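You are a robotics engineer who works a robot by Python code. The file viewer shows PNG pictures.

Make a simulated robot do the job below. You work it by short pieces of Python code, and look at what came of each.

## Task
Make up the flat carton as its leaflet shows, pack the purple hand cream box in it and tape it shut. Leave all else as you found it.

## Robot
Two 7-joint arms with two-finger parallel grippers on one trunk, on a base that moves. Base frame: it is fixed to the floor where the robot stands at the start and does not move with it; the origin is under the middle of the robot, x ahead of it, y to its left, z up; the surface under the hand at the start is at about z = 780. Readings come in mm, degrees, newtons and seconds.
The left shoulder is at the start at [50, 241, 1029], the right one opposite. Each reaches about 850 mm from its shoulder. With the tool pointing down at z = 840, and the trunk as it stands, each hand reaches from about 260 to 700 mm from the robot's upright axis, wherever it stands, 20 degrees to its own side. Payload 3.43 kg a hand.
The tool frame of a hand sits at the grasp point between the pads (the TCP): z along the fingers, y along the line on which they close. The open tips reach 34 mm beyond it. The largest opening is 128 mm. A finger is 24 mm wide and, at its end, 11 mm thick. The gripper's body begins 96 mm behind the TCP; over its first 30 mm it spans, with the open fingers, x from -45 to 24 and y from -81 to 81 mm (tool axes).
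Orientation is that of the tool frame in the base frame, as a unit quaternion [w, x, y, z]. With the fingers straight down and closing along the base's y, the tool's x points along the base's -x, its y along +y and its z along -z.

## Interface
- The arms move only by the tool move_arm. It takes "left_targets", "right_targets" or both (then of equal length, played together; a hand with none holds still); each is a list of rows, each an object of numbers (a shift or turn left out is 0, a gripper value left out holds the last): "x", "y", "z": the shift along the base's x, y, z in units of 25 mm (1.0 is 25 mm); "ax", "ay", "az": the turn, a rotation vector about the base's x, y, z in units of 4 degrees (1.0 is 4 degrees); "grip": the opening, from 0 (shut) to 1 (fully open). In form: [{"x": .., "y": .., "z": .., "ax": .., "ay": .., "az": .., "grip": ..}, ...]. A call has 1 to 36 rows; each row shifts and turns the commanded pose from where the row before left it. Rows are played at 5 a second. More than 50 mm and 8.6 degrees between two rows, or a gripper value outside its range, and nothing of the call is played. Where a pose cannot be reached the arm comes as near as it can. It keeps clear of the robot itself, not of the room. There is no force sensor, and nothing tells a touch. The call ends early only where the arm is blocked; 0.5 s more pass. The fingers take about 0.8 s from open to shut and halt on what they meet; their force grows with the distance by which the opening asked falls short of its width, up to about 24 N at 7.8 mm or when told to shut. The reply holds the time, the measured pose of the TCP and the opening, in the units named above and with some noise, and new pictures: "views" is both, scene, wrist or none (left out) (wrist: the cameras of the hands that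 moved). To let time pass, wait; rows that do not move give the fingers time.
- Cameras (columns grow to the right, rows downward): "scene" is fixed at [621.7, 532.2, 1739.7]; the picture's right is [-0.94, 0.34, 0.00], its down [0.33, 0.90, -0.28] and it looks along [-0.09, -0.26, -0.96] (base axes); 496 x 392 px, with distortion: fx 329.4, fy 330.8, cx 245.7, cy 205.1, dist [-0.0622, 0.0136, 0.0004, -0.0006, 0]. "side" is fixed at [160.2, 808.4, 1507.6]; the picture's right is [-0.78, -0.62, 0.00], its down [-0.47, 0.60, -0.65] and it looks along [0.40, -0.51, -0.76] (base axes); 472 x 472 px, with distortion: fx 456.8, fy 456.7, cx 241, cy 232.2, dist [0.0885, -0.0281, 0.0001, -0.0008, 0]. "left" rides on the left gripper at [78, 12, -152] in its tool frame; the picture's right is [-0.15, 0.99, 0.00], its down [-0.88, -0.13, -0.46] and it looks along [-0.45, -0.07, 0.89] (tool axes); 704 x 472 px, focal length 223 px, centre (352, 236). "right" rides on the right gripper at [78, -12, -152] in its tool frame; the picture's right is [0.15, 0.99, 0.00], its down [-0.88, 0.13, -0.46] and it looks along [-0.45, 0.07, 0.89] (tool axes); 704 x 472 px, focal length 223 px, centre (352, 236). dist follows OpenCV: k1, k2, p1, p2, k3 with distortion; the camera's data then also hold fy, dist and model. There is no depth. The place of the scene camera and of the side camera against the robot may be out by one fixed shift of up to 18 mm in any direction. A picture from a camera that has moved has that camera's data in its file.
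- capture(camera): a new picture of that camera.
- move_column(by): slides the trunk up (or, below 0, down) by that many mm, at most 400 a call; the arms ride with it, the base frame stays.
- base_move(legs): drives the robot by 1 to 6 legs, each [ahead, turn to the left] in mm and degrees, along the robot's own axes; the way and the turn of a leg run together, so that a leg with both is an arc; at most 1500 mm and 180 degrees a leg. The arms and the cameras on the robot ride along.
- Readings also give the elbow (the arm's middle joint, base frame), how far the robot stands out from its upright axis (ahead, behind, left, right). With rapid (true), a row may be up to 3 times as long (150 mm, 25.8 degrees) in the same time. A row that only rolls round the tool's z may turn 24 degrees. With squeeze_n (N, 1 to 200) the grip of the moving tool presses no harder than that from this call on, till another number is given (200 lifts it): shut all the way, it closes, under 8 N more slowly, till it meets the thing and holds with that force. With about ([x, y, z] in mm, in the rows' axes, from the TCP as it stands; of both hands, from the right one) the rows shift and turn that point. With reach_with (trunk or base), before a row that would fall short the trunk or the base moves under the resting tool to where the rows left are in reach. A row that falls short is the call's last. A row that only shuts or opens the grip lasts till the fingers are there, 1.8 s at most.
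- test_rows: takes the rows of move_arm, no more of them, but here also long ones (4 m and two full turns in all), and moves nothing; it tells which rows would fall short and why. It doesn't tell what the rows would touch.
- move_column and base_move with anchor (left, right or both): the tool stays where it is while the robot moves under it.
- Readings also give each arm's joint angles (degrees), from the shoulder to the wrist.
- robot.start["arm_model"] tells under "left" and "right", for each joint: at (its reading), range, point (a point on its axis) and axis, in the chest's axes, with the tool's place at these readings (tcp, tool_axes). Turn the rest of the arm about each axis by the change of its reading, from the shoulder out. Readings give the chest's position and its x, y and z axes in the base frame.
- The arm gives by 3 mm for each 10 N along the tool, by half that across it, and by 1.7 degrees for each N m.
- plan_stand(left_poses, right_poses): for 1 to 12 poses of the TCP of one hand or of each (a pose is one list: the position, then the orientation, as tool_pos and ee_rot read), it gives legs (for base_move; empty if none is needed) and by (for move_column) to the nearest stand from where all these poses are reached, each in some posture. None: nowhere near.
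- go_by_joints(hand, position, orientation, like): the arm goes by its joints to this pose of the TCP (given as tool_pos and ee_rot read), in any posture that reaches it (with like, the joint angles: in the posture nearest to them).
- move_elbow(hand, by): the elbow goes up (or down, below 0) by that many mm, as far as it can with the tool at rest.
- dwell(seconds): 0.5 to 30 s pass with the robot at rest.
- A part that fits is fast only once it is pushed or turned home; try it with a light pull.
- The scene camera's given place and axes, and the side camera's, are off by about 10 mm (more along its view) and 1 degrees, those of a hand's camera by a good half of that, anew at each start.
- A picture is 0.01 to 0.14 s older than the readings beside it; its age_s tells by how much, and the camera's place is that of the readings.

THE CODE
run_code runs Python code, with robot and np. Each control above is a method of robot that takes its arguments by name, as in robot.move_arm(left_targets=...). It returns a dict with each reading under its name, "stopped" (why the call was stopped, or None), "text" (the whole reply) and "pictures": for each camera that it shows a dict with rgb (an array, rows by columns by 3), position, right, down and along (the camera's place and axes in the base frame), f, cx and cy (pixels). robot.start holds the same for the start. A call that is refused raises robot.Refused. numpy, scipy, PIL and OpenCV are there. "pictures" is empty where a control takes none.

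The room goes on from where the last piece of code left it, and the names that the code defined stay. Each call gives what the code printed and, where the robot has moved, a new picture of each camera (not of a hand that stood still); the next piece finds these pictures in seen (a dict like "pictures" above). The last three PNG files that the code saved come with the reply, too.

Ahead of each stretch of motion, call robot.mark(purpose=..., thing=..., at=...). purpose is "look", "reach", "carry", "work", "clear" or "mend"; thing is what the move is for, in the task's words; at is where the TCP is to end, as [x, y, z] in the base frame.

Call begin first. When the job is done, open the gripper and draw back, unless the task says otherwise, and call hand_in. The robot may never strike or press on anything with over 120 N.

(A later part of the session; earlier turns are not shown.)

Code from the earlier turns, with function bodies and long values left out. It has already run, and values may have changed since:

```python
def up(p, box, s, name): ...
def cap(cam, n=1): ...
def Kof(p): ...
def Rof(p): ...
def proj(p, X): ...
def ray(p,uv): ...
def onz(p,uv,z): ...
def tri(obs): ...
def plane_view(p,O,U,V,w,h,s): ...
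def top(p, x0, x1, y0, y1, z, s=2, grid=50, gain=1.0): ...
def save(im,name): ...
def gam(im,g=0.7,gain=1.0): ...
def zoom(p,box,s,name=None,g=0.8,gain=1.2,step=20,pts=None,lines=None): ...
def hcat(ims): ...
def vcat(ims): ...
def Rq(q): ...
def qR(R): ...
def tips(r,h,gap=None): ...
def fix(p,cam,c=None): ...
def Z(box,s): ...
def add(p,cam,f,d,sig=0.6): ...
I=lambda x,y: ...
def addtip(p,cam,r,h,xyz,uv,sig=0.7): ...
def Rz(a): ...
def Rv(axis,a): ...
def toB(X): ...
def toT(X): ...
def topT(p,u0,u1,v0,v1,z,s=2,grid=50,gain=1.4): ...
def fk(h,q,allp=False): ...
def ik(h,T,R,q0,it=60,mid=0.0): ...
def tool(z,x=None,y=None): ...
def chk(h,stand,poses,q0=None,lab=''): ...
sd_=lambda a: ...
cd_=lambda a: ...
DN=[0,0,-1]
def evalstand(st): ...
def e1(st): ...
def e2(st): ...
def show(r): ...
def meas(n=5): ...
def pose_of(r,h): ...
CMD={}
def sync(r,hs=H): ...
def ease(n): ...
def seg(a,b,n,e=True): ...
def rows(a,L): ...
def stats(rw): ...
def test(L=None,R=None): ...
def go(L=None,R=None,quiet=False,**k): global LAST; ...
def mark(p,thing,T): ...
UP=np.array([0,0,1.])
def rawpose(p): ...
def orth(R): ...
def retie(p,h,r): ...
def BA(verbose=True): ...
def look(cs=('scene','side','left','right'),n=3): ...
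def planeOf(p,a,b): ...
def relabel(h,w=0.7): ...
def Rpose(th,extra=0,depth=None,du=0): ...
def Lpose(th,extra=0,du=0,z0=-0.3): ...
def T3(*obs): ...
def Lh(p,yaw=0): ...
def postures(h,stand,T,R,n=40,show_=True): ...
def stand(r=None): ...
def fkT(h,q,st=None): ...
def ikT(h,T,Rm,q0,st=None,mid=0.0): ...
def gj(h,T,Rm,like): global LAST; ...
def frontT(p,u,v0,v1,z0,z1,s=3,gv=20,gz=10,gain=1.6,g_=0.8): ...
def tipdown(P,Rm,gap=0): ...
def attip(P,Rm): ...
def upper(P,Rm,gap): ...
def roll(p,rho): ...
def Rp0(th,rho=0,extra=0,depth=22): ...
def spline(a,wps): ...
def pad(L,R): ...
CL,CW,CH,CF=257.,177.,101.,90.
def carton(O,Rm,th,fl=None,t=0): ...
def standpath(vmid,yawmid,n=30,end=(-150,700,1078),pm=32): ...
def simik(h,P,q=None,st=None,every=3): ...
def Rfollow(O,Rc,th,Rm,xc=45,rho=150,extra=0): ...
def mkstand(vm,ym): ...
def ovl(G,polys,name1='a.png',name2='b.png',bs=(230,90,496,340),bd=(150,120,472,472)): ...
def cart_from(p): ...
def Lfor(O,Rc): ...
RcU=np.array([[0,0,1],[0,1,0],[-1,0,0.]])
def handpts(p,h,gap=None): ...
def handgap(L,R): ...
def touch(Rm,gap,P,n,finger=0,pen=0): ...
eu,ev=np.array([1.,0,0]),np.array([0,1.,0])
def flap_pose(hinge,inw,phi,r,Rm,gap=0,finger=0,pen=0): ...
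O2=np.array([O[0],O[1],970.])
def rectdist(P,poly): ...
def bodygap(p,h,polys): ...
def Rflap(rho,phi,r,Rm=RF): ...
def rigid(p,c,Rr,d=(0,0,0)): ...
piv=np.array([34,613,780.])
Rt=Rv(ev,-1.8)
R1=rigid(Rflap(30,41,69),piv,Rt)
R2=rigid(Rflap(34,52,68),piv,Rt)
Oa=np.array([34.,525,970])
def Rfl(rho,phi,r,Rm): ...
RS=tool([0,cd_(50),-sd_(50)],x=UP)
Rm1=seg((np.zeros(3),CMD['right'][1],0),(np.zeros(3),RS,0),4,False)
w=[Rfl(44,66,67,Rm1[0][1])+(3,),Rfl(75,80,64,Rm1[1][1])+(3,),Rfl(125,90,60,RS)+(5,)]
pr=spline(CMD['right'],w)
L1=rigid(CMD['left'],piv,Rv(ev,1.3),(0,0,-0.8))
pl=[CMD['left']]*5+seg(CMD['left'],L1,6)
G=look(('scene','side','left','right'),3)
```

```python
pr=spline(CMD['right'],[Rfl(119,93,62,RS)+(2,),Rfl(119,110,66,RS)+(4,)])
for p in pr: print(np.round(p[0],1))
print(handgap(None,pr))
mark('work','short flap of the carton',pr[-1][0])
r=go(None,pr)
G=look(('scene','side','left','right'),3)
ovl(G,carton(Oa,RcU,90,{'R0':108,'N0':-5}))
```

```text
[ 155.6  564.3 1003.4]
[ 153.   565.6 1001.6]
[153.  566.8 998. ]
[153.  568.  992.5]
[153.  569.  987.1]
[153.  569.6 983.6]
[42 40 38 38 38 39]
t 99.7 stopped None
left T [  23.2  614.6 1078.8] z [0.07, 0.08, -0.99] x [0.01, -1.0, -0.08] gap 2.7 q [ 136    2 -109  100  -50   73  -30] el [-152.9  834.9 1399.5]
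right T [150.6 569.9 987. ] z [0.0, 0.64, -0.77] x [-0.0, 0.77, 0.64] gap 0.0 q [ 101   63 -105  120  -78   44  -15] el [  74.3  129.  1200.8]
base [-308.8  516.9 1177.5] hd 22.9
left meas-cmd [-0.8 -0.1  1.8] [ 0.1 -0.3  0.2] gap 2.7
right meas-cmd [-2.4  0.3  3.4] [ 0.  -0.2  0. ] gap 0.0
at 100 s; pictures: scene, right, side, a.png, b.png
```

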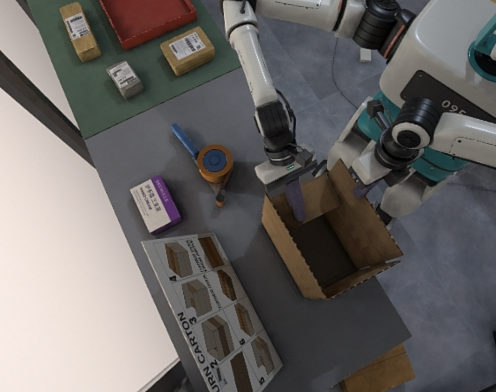

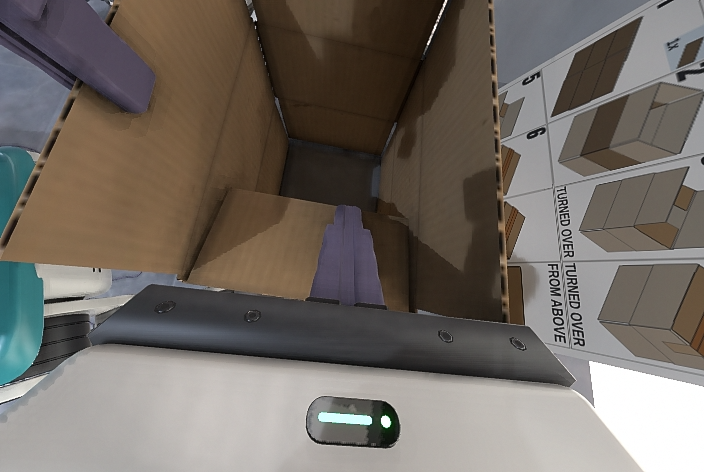

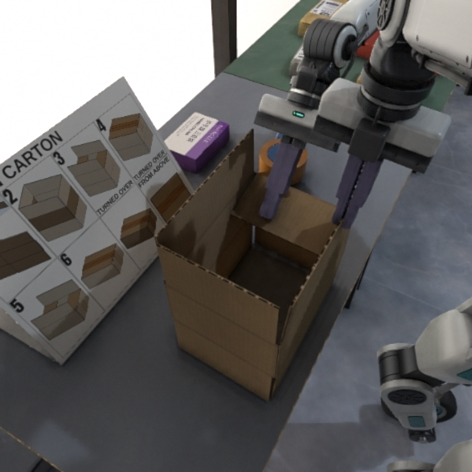

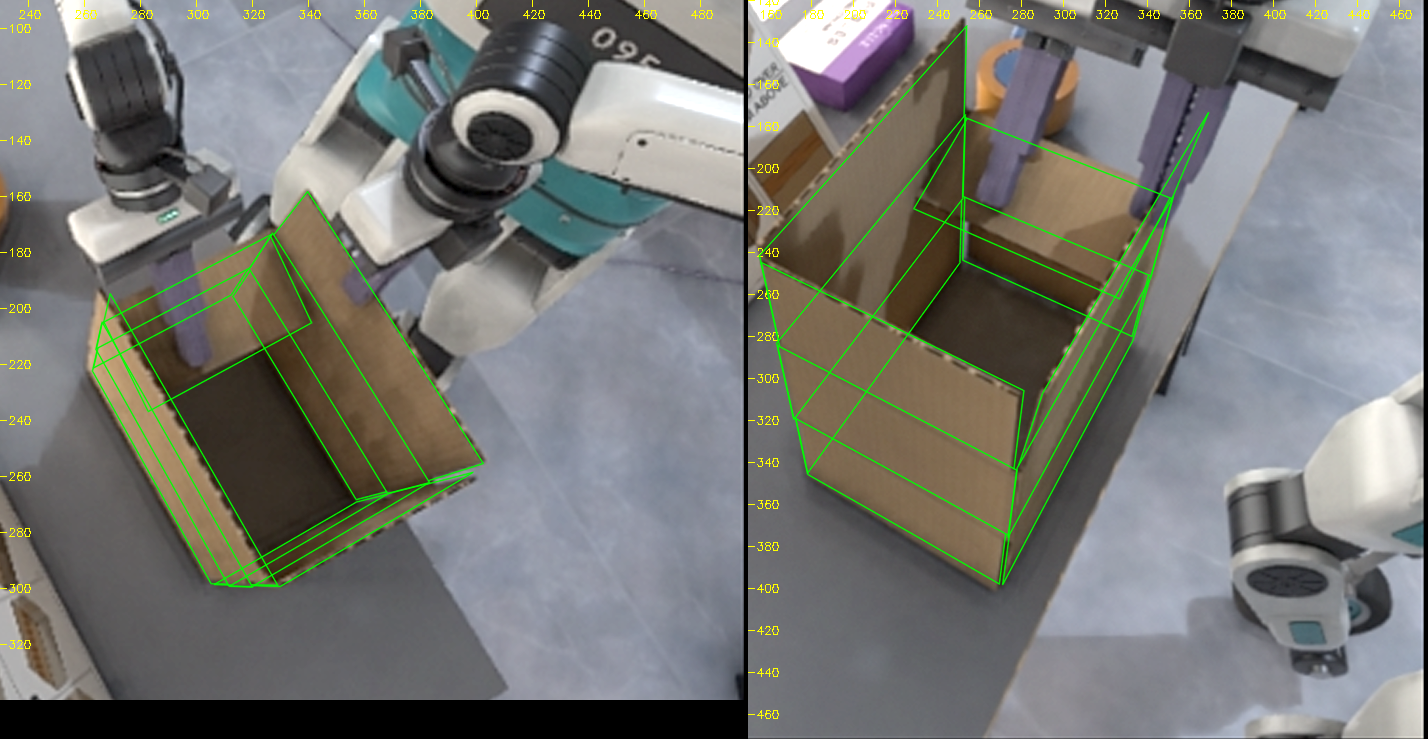

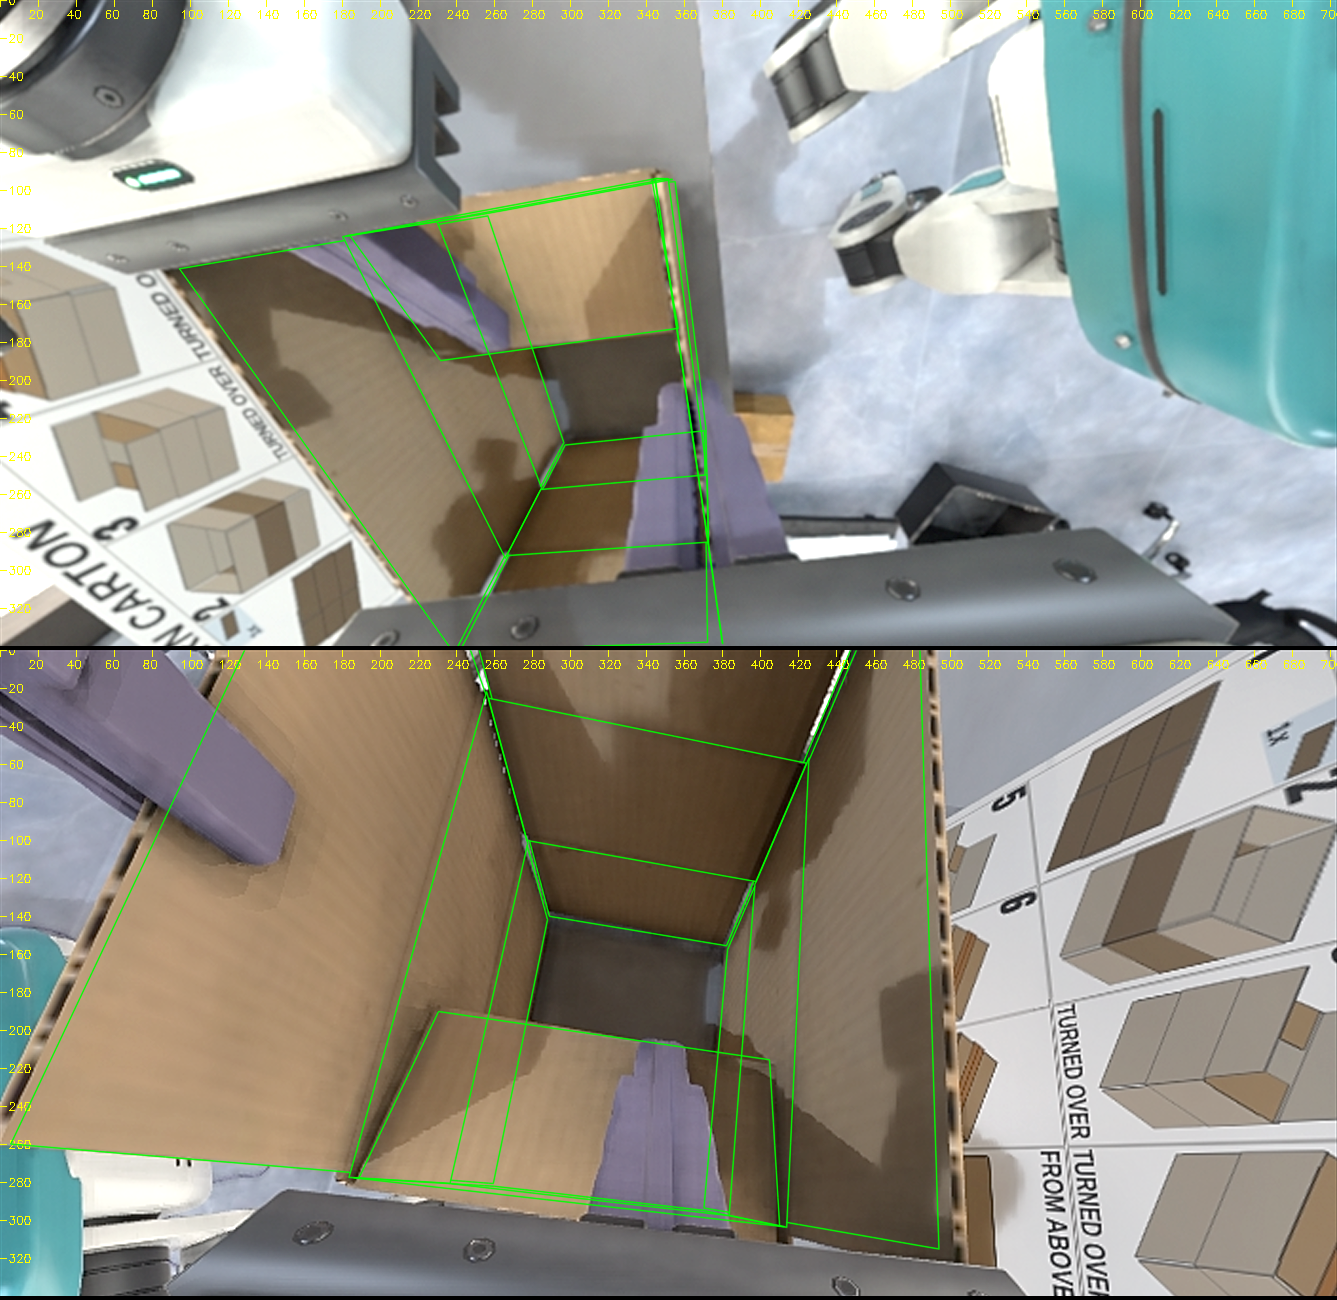

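```python
pr=seg(CMD['right'],Rfl(117,90,63,RS),4)
mark('work','short flap of the carton',pr[-1][0])
r=go(None,pr)
G=look(('scene','side','left','right'),3)
ovl(G,carton(Oa,RcU,90,{'R0':90,'N0':-5}))
```

```text
t 100.8 stopped None
left T [  23.   614.5 1078.8] z [0.06, 0.08, -1.0] x [0.0, -1.0, -0.08] gap 2.5 q [ 136    2 -109  100  -50   73  -30] el [-152.3  836.9 1397.8]
right T [ 150.   566.7 1004.4] z [0.0, 0.64, -0.77] x [-0.0, 0.77, 0.64] gap 0.0 q [ 104   64 -105  121  -76   46  -15] el [  76.2  127.  1209.9]
base [-308.8  516.9 1178.6] hd 22.9
left meas-cmd [-1.1 -0.2  1.8] [ 0. -0.  0.] gap 2.5
right meas-cmd [-1.   0.6 -0. ] [-0.3 -0.1 -0. ] gap 0.0
at 101 s; pictures: scene, right, side, a.png, b.png
```

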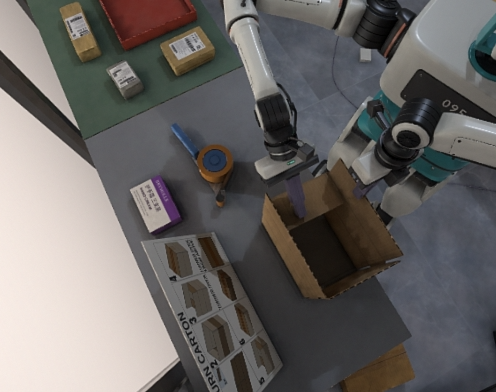

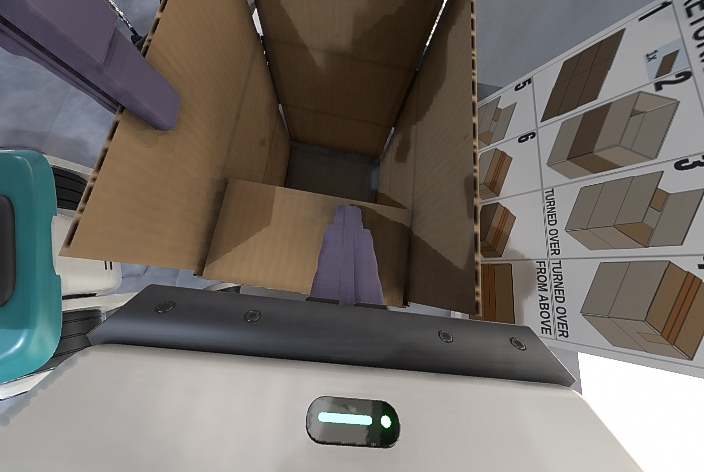

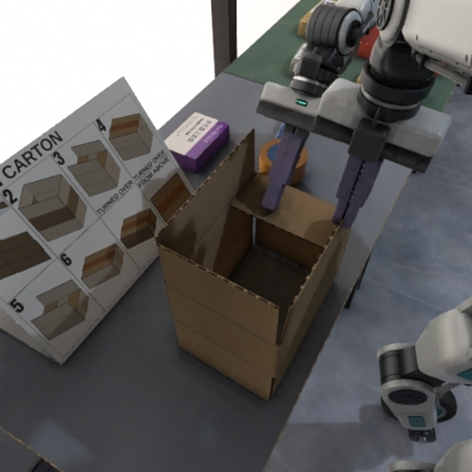

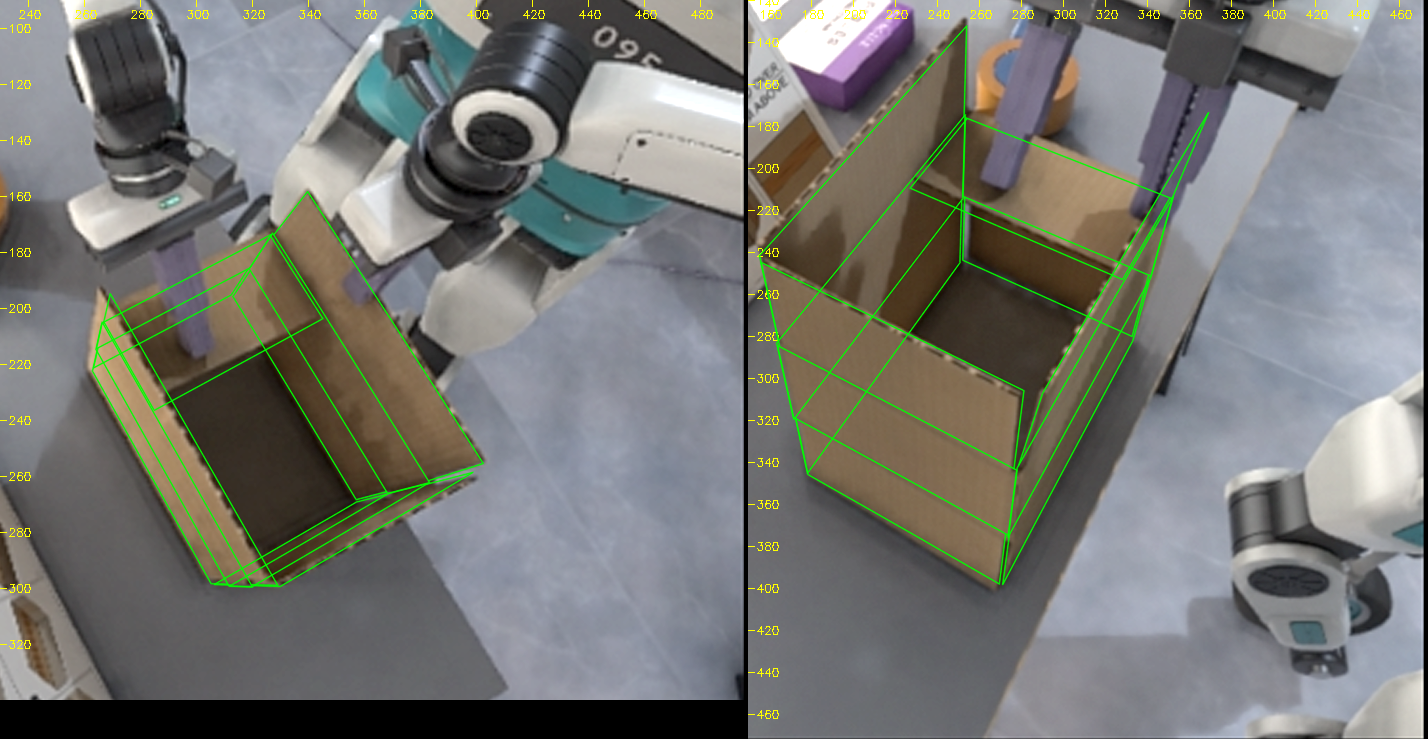

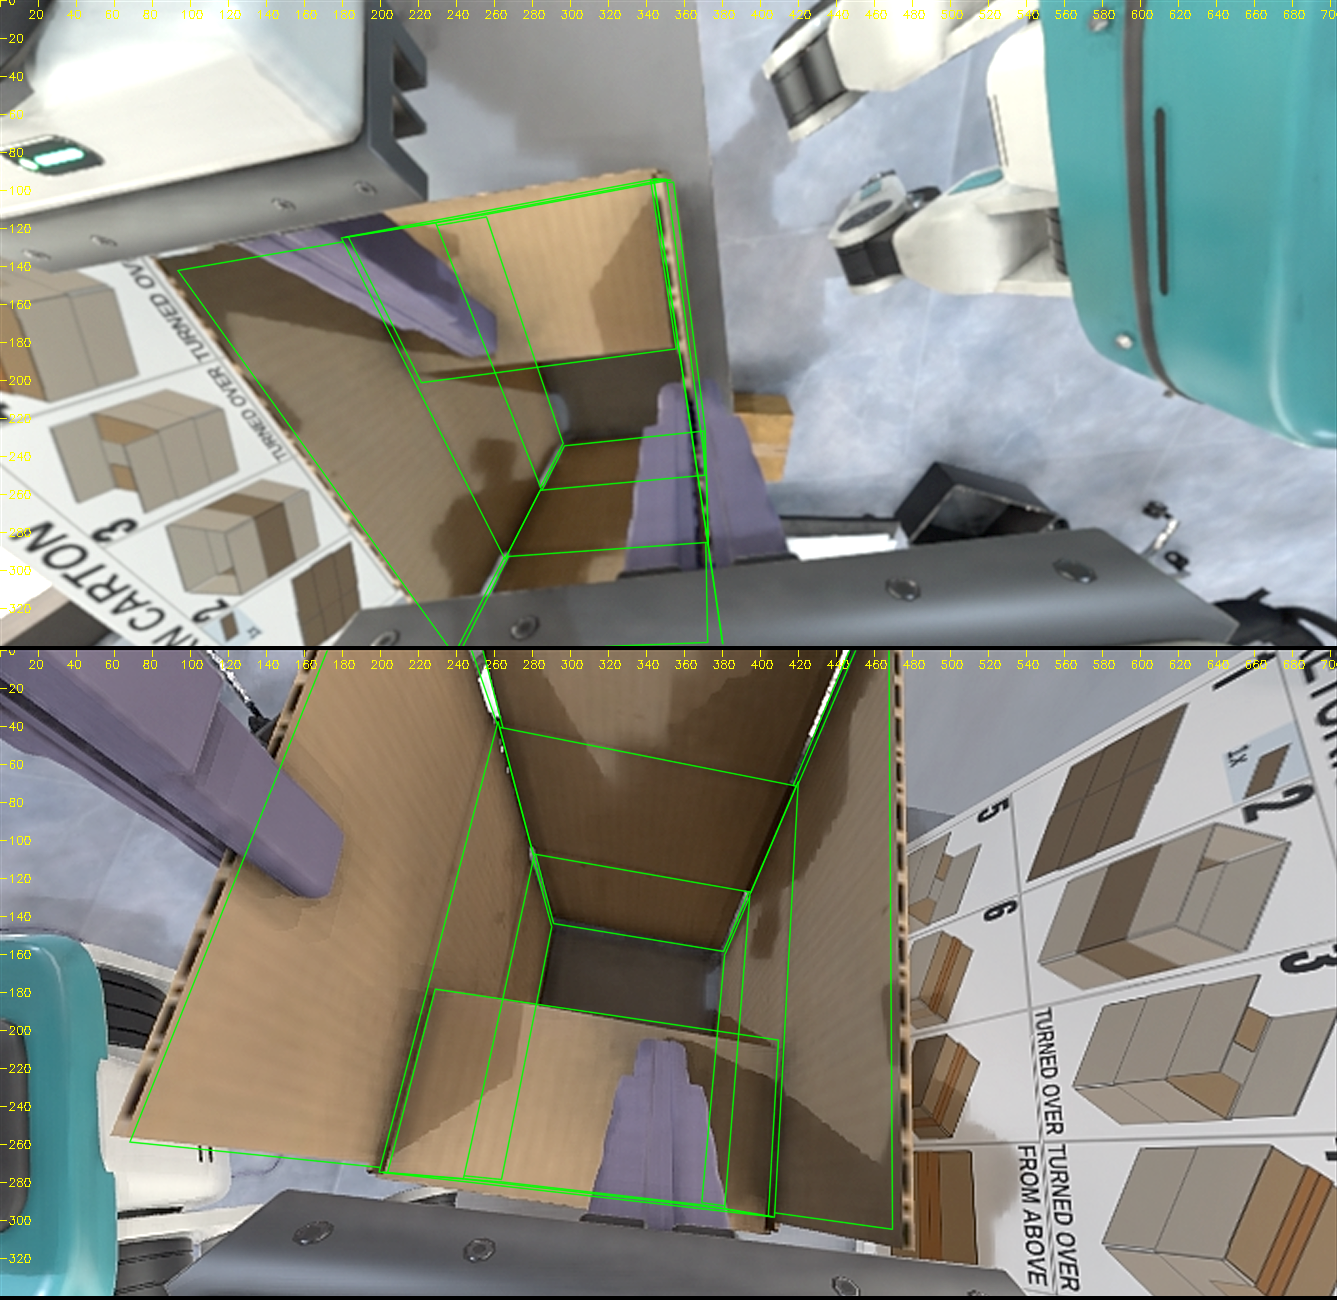

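```python
T,Rm,g=CMD['right']
pr=seg(CMD['right'],(T+[0,-4,20],Rm,g),4)
print(handgap(None,pr))
mark('clear','short flap of the carton',pr[-1][0])
r=go(None,pr)
G=look(('scene','side','left','right'),3)
ovl(G,carton(Oa+[2,-2,0],RcU,90,{'R0':90,'N0':-5})+carton(Oa+[2,-2,0],RcU,90,{'R0':70,'N0':-5})[-2:-1])
```

```text
[40 39 40 41]
t 101.9 stopped None
left T [  23.1  614.6 1078.8] z [0.06, 0.08, -1.0] x [0.0, -1.0, -0.08] gap 2.5 q [ 136    2 -109  100  -50   73  -30] el [-152.3  836.9 1397.8]
right T [ 149.5  562.7 1026.8] z [0.0, 0.64, -0.77] x [-0.0, 0.77, 0.64] gap 0.0 q [ 106   65 -103  121  -74   49  -15] el [  68.5  121.6 1215. ]
base [-308.8  516.9 1178.6] hd 22.9
left meas-cmd [-0.9 -0.1  1.8] [ 0. -0.  0.] gap 2.5
right meas-cmd [-1.5  0.5  2.4] [-0.3 -0.1 -0. ] gap 0.0
at 102 s; pictures: scene, right, side, a.png, b.png
```

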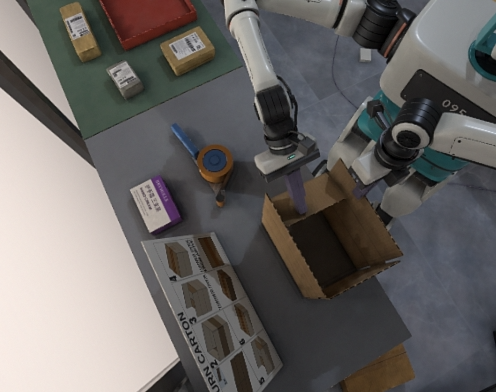

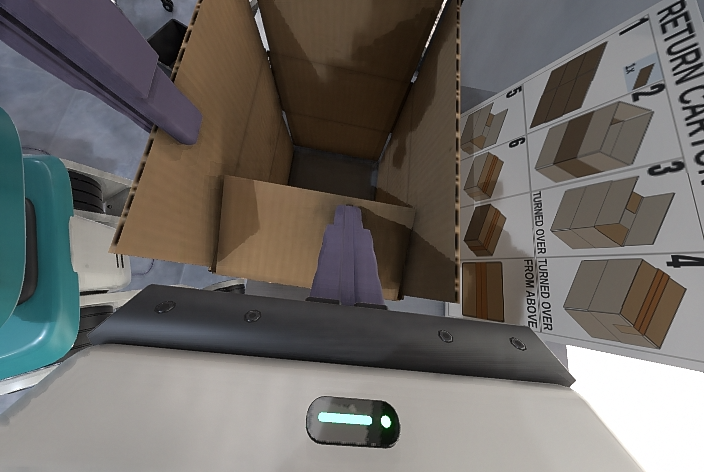

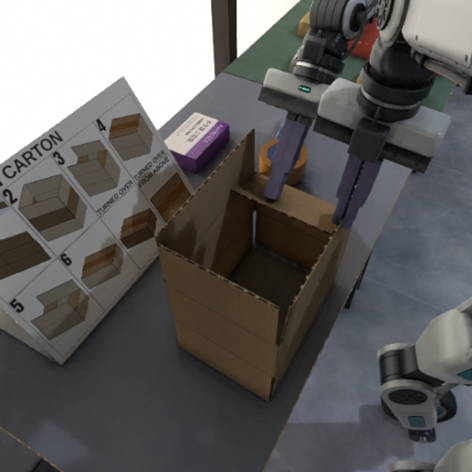

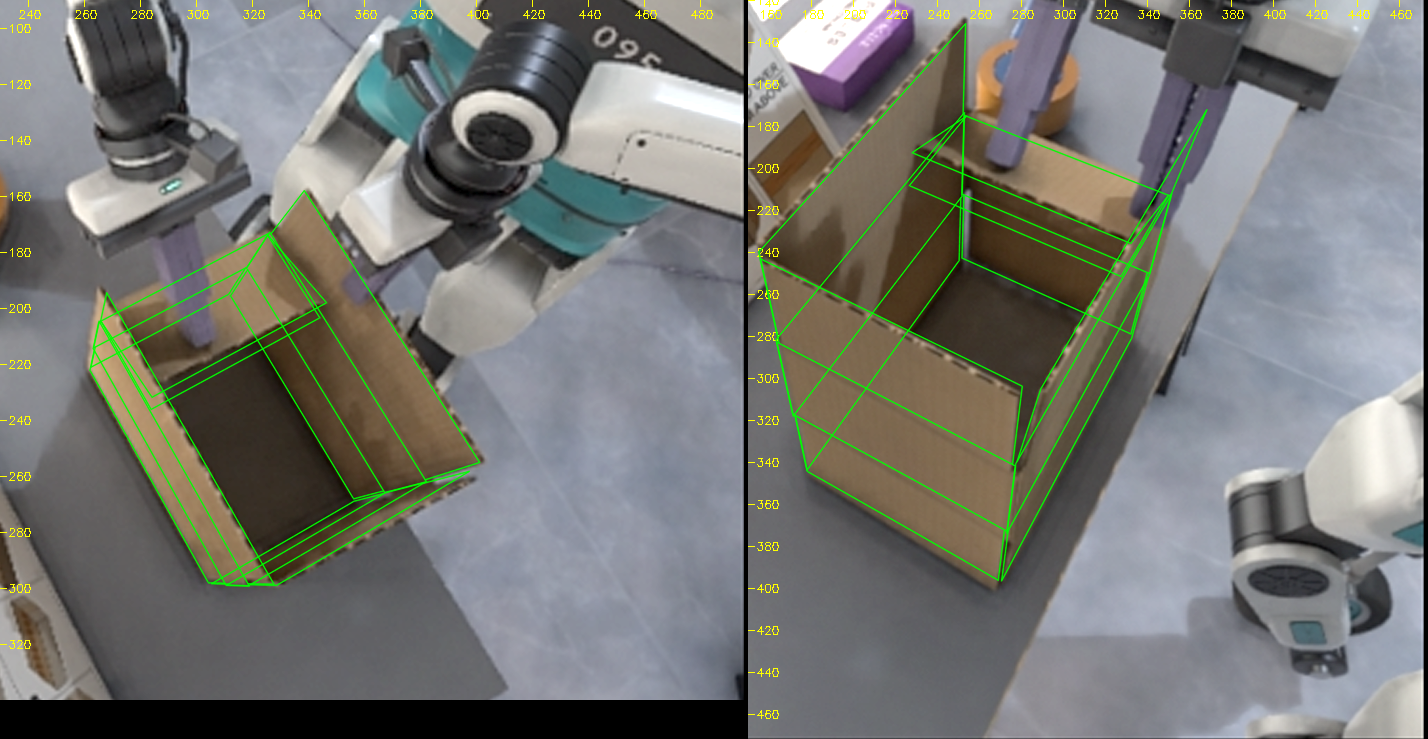

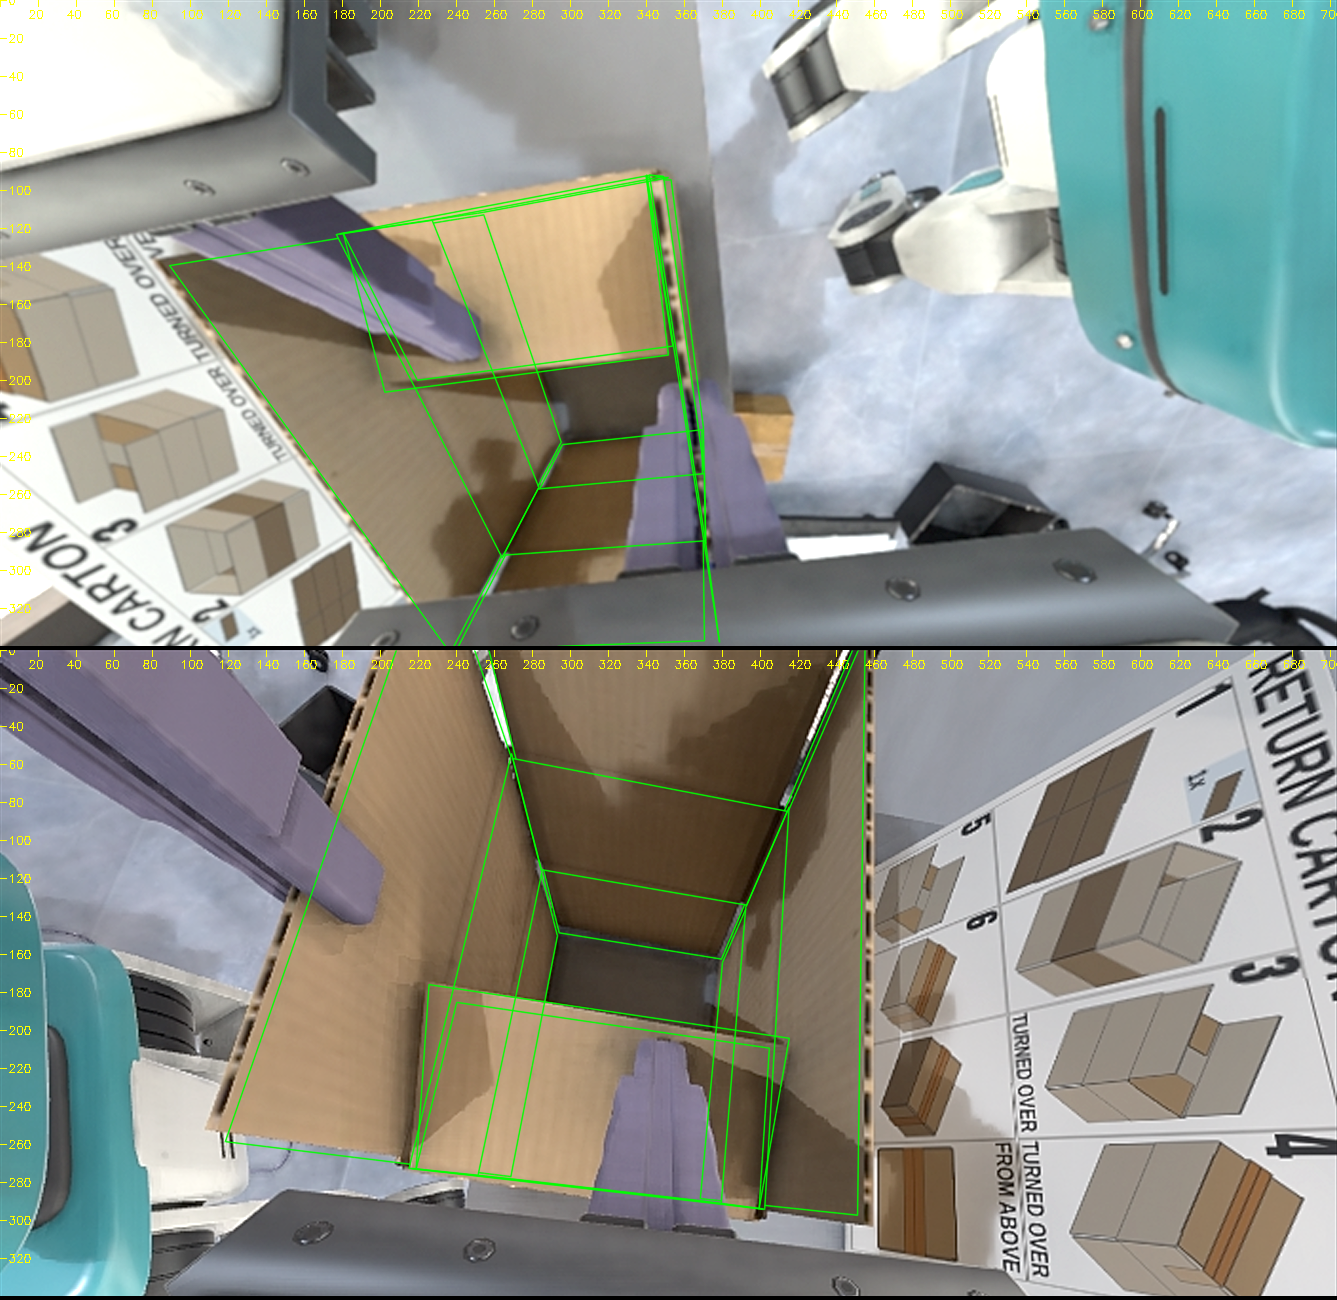

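```python
Oa=np.array([36.,523,970])
Rhold=Rfl(116,94,61,RS)
RLv=tool(DN,x=-eu)
hL=Oa+[46,CL,-2]
def Lfl(phi,r,pen=0): return flap_pose(hL,-ev,phi,r,RLv,128,1,pen)
T,Rm,g=CMD['left']
a1=(T+[3,0,0],Rm,0.2)
a2=(T+[4,4,30],Rm,0.3)
pre=Lfl(0,72,-14)
a3=(np.array([60,690,1116.]),Rz(-62)@tool(DN,x=-ev),0.85)
a4=(pre[0]+[0,0,34],RLv,1.0)
pl=[CMD['left']]*2+[a1]*2+spline(a1,[a2+(2,),a3+(6,),a4+(4,),pre+(3,)])
pr=seg(CMD['right'],Rhold,3)
for p in pl: print(np.round(p[0],1),np.round(p[1][:,0],2),round(p[2],2))
print(handgap(pl,pr))
fold=spline(pre,[Lfl(5,72)+(2,),Lfl(30,70)+(3,),Lfl(60,66)+(3,),Lfl(93,60)+(4,)])
print([np.round(p[0]) for p in fold]); print(handgap(fold,[Rhold]))
print(test(pl+fold,pr))
```

```text
[  24.   614.7 1077. ] [ 0.  -1.  -0.1] 0.0
[  24.   614.7 1077. ] [ 0.  -1.  -0.1] 0.0
[  27.   614.7 1077. ] [ 0.  -1.  -0.1] 0.2
[  27.   614.7 1077. ] [ 0.  -1.  -0.1] 0.2
[  27.4  616.1 1093.1] [ 0.  -1.  -0.1] 0.24
[  28.   618.7 1107. ] [ 0.  -1.  -0.1] 0.3
[  30.2  624.5 1109.9] [-0.1 -1.  -0.1] 0.38
[  34.6  634.9 1112.2] [-0.2 -1.  -0.1] 0.47
[  40.6  648.2 1113.9] [-0.4 -0.9 -0. ] 0.58
[  47.3  662.9 1115.1] [-0.6 -0.8 -0. ] 0.69
[  54.   677.3 1115.8] [-0.8 -0.6 -0. ] 0.78
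[  60.  690. 1116.] [-0.9 -0.5  0. ] 0.85
[  66.5  703.  1115.4] [-0.9 -0.3  0. ] 0.9
[  73.7  717.1 1113.8] [-1.  -0.2  0. ] 0.95
[  79.6  728.4 1111.2] [-1.  -0.1  0. ] 0.99
[  82.  733. 1108.] [-1.  0.  0.] 1.0
[  82.   733.  1098.6] [-1.  0.  0.] 1.0
[  82.  733. 1084.] [-1.  0.  0.] 1.0
[  82.  733. 1074.] [-1.  0.  0.] 1.0
[ 41  42  40  40  43  50  53  53  54  54  55  58  61  65  70  75  78  82  85  89  92  99 102 102 101  99]
[array([  82.,  724., 1074.]), array([  82.,  713., 1074.]), array([  82.,  702., 1073.]), array([  82.,  692., 1070.]), array([  82.,  682., 1066.]), array([  82.,  672., 1059.]), array([  82.,  662., 1050.]), array([  82.,  657., 1040.]), array([  82.,  655., 1029.]), array([  82.,  653., 1018.]), array([  82.,  652., 1008.]), array([  82.,  651., 1002.])]
[40 40 43 46 52 59 67 75 83 89 93 82 72 63 53 42 34 28 25 28 34 38]
left 38 max 16 mm 7.2 deg
right 38 max 10 mm 0.0 deg
every row is in reach
True
at 102 s; pictures: scene, side
```

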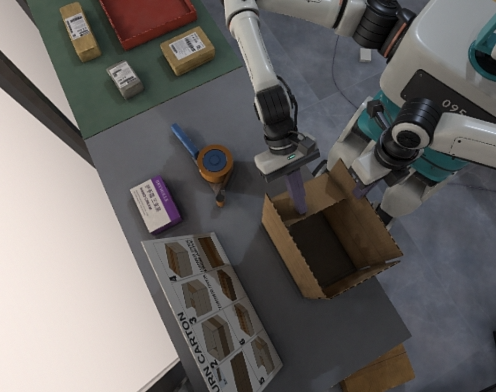

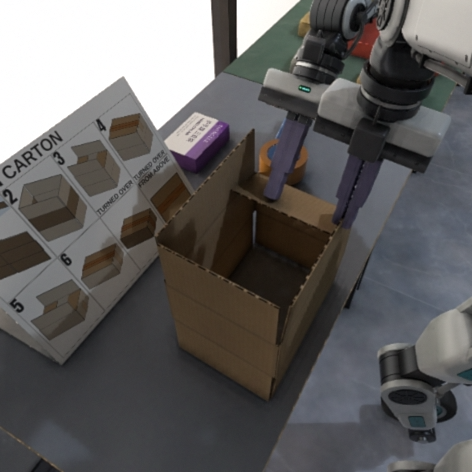

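```python
pre=Lfl(0,72,-18)
a1=(T,Rm,0.22); a4=(pre[0]+[0,0,32],RLv,1.0)
pl=[CMD['left']]*3+[a1]+spline(a1,[a2+(2,),a3+(6,),a4+(4,)])
mark('reach','left short flap of the carton',pl[-1][0])
r=go(pl,pr)
G=look(('scene','side','left','right'),3)
ovl(G,carton(Oa,RcU,90,{'R0':93}))
```

```text
t 107.7 stopped None
left T [  80.7  737.1 1105.6] z [-0.0, -0.0, -1.0] x [-1.0, 0.0, 0.0] gap 128.1 q [ 118   18  -98   87  -63   92 -136] el [-146.5  933.8 1320.2]
right T [ 149.4  562.6 1002.9] z [0.0, 0.64, -0.77] x [-0.0, 0.77, 0.64] gap 0.0 q [ 103   65 -104  121  -76   46  -16] el [  70.6  121.1 1208.5]
base [-308.8  516.9 1178.4] hd 22.9
left meas-cmd [-1.3  0.1 -0.4] [-0.2  0.  -0.1] gap 128.1
right meas-cmd [-2.6 -0.2  2.1] [-0.1 -0.2 -0. ] gap 0.0
at 108 s; pictures: scene, right, left, side, a.png, b.png
```

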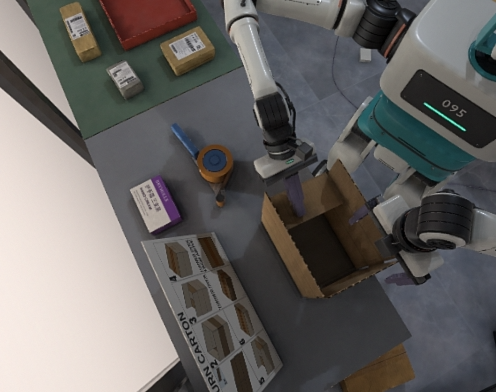

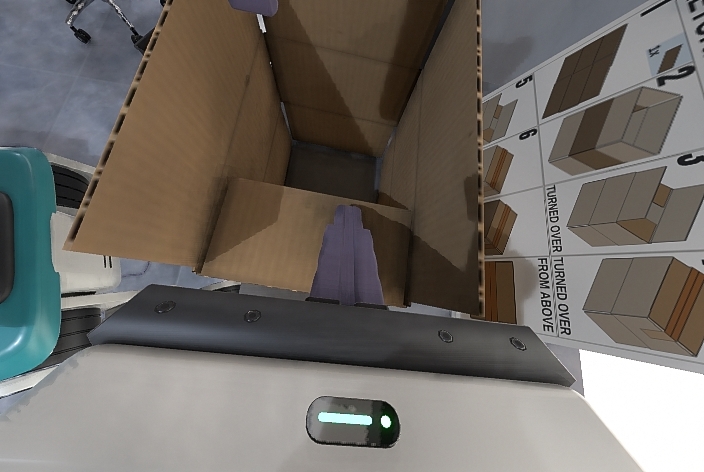

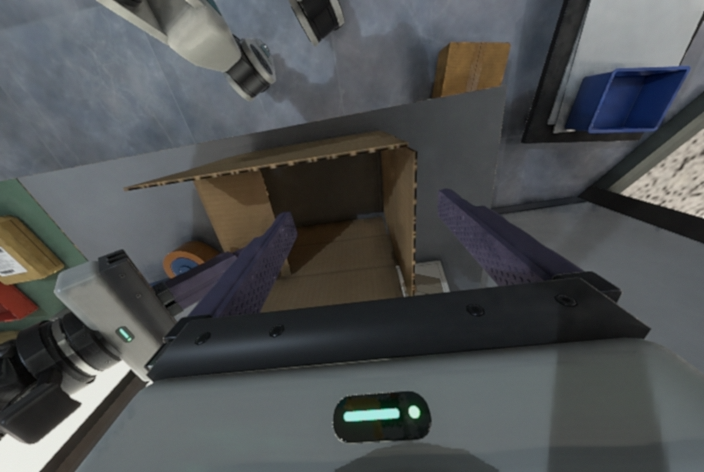

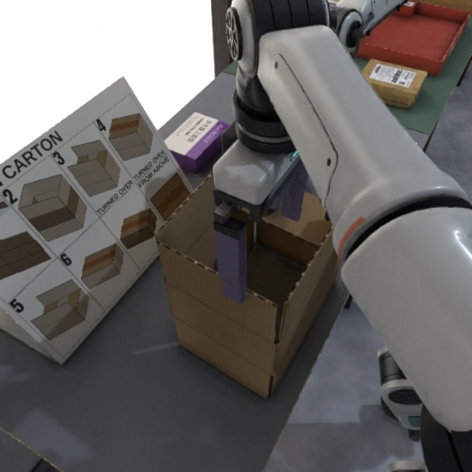

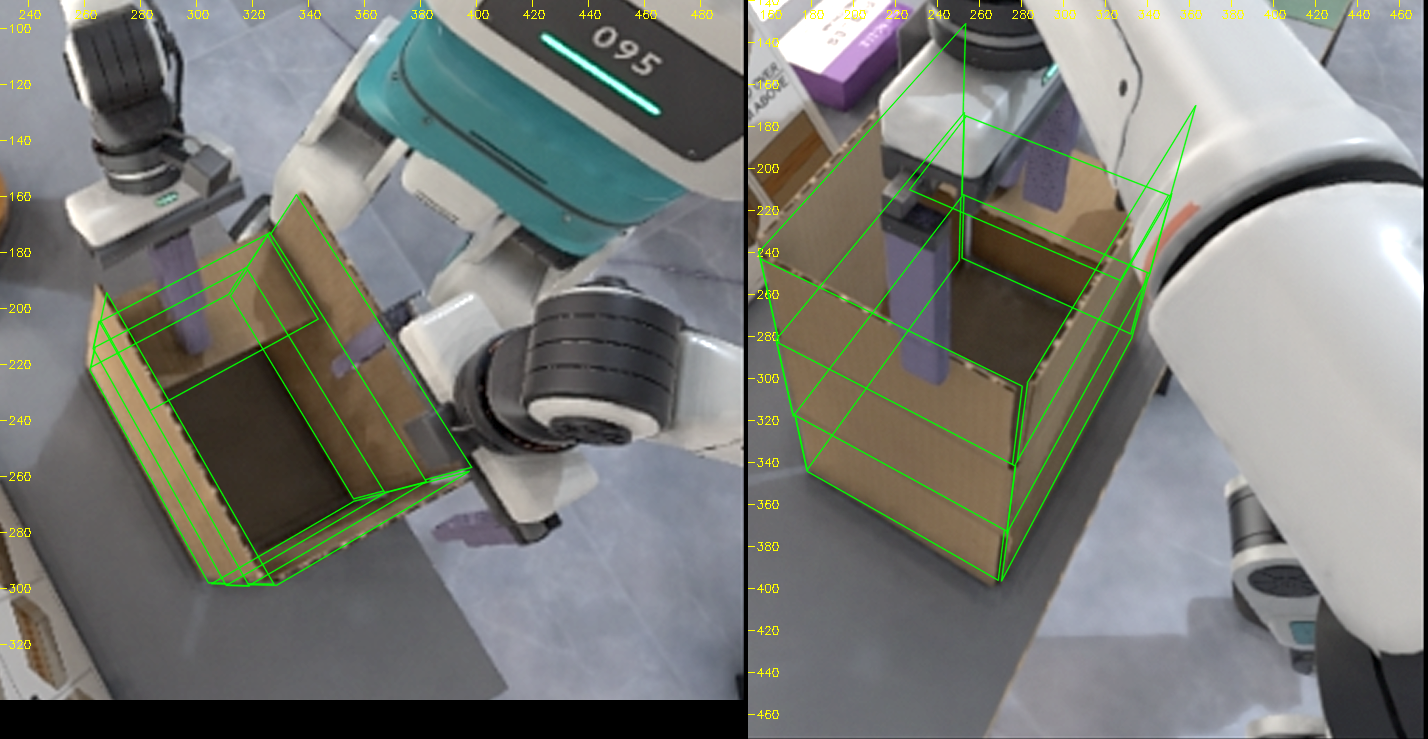

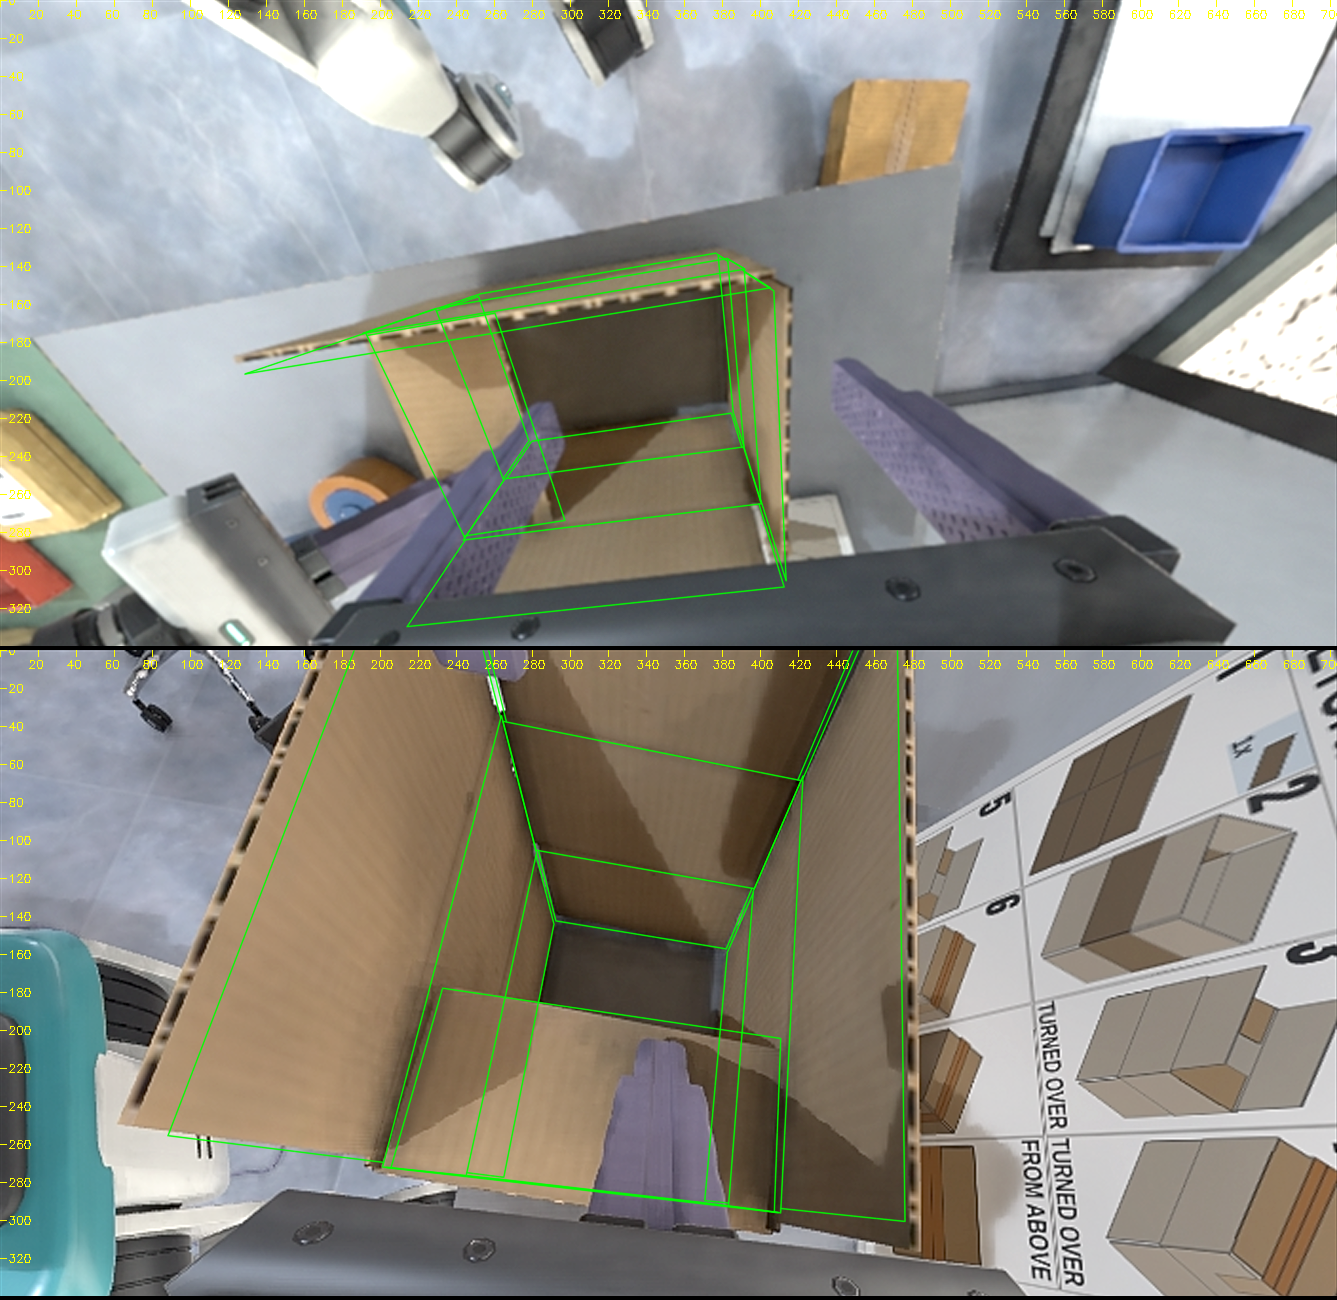

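```python
hL=Oa+[46,CL+1,-2]
def sh(p,d): return (p[0]+np.array(d,float),p[1],p[2])
w=[sh(Lfl(0,74,-12),(0,0,0))+(3,),Lfl(8,72)+(2,),Lfl(32,70)+(3,),sh(Lfl(62,66),(1,0,0))+(3,),sh(Lfl(95,61),(3,0,0))+(4,)]
pl=spline(CMD['left'],w)
print([np.round(p[0]) for p in pl]); print(handgap(pl,None))
mark('work','left short flap of the carton',pl[-1][0])
r=go(pl,None)
G=look(('scene','side','left','right'),3)
ovl(G,carton(Oa,RcU,90,{'R0':93,'L0':93,'N0':-5}))
```

```text
[array([  82.,  736., 1096.]), array([  82.,  734., 1083.]), array([  82.,  732., 1076.]), array([  82.,  723., 1075.]), array([  82.,  710., 1074.]), array([  82.,  700., 1072.]), array([  82.,  690., 1069.]), array([  82.,  681., 1065.]), array([  82.,  671., 1058.]), array([  83.,  662., 1048.]), array([  83.,  656., 1038.]), array([  83.,  654., 1027.]), array([  84.,  653., 1016.]), array([  85.,  652., 1006.]), array([  85.,  651., 1000.])]
[104 102 100  91  79  70  61  52  41  34  27  26  30  36  39]
t 111.0 stopped None
left T [  83.2  647.8 1002.5] z [0.0, 0.0, -1.0] x [-1.0, 0.0, -0.0] gap 127.5 q [ 110    6 -103   90  -70   80 -123] el [ -96.9  887.1 1283.7]
right T [ 149.6  564.3 1002.4] z [0.0, 0.64, -0.77] x [-0.0, 0.77, 0.64] gap 0.0 q [ 103   65 -104  121  -77   46  -16] el [  71.8  124.5 1206.6]
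base [-308.8  516.9 1178.6] hd 22.9
left meas-cmd [-1.8 -3.4  2.4] [ 0.1 -0.1 -0.1] gap 127.5
right meas-cmd [-2.4  1.5  1.6] [-0.2 -0.1 -0. ] gap 0.0
at 111 s; pictures: scene, left, side, a.png, b.png
```

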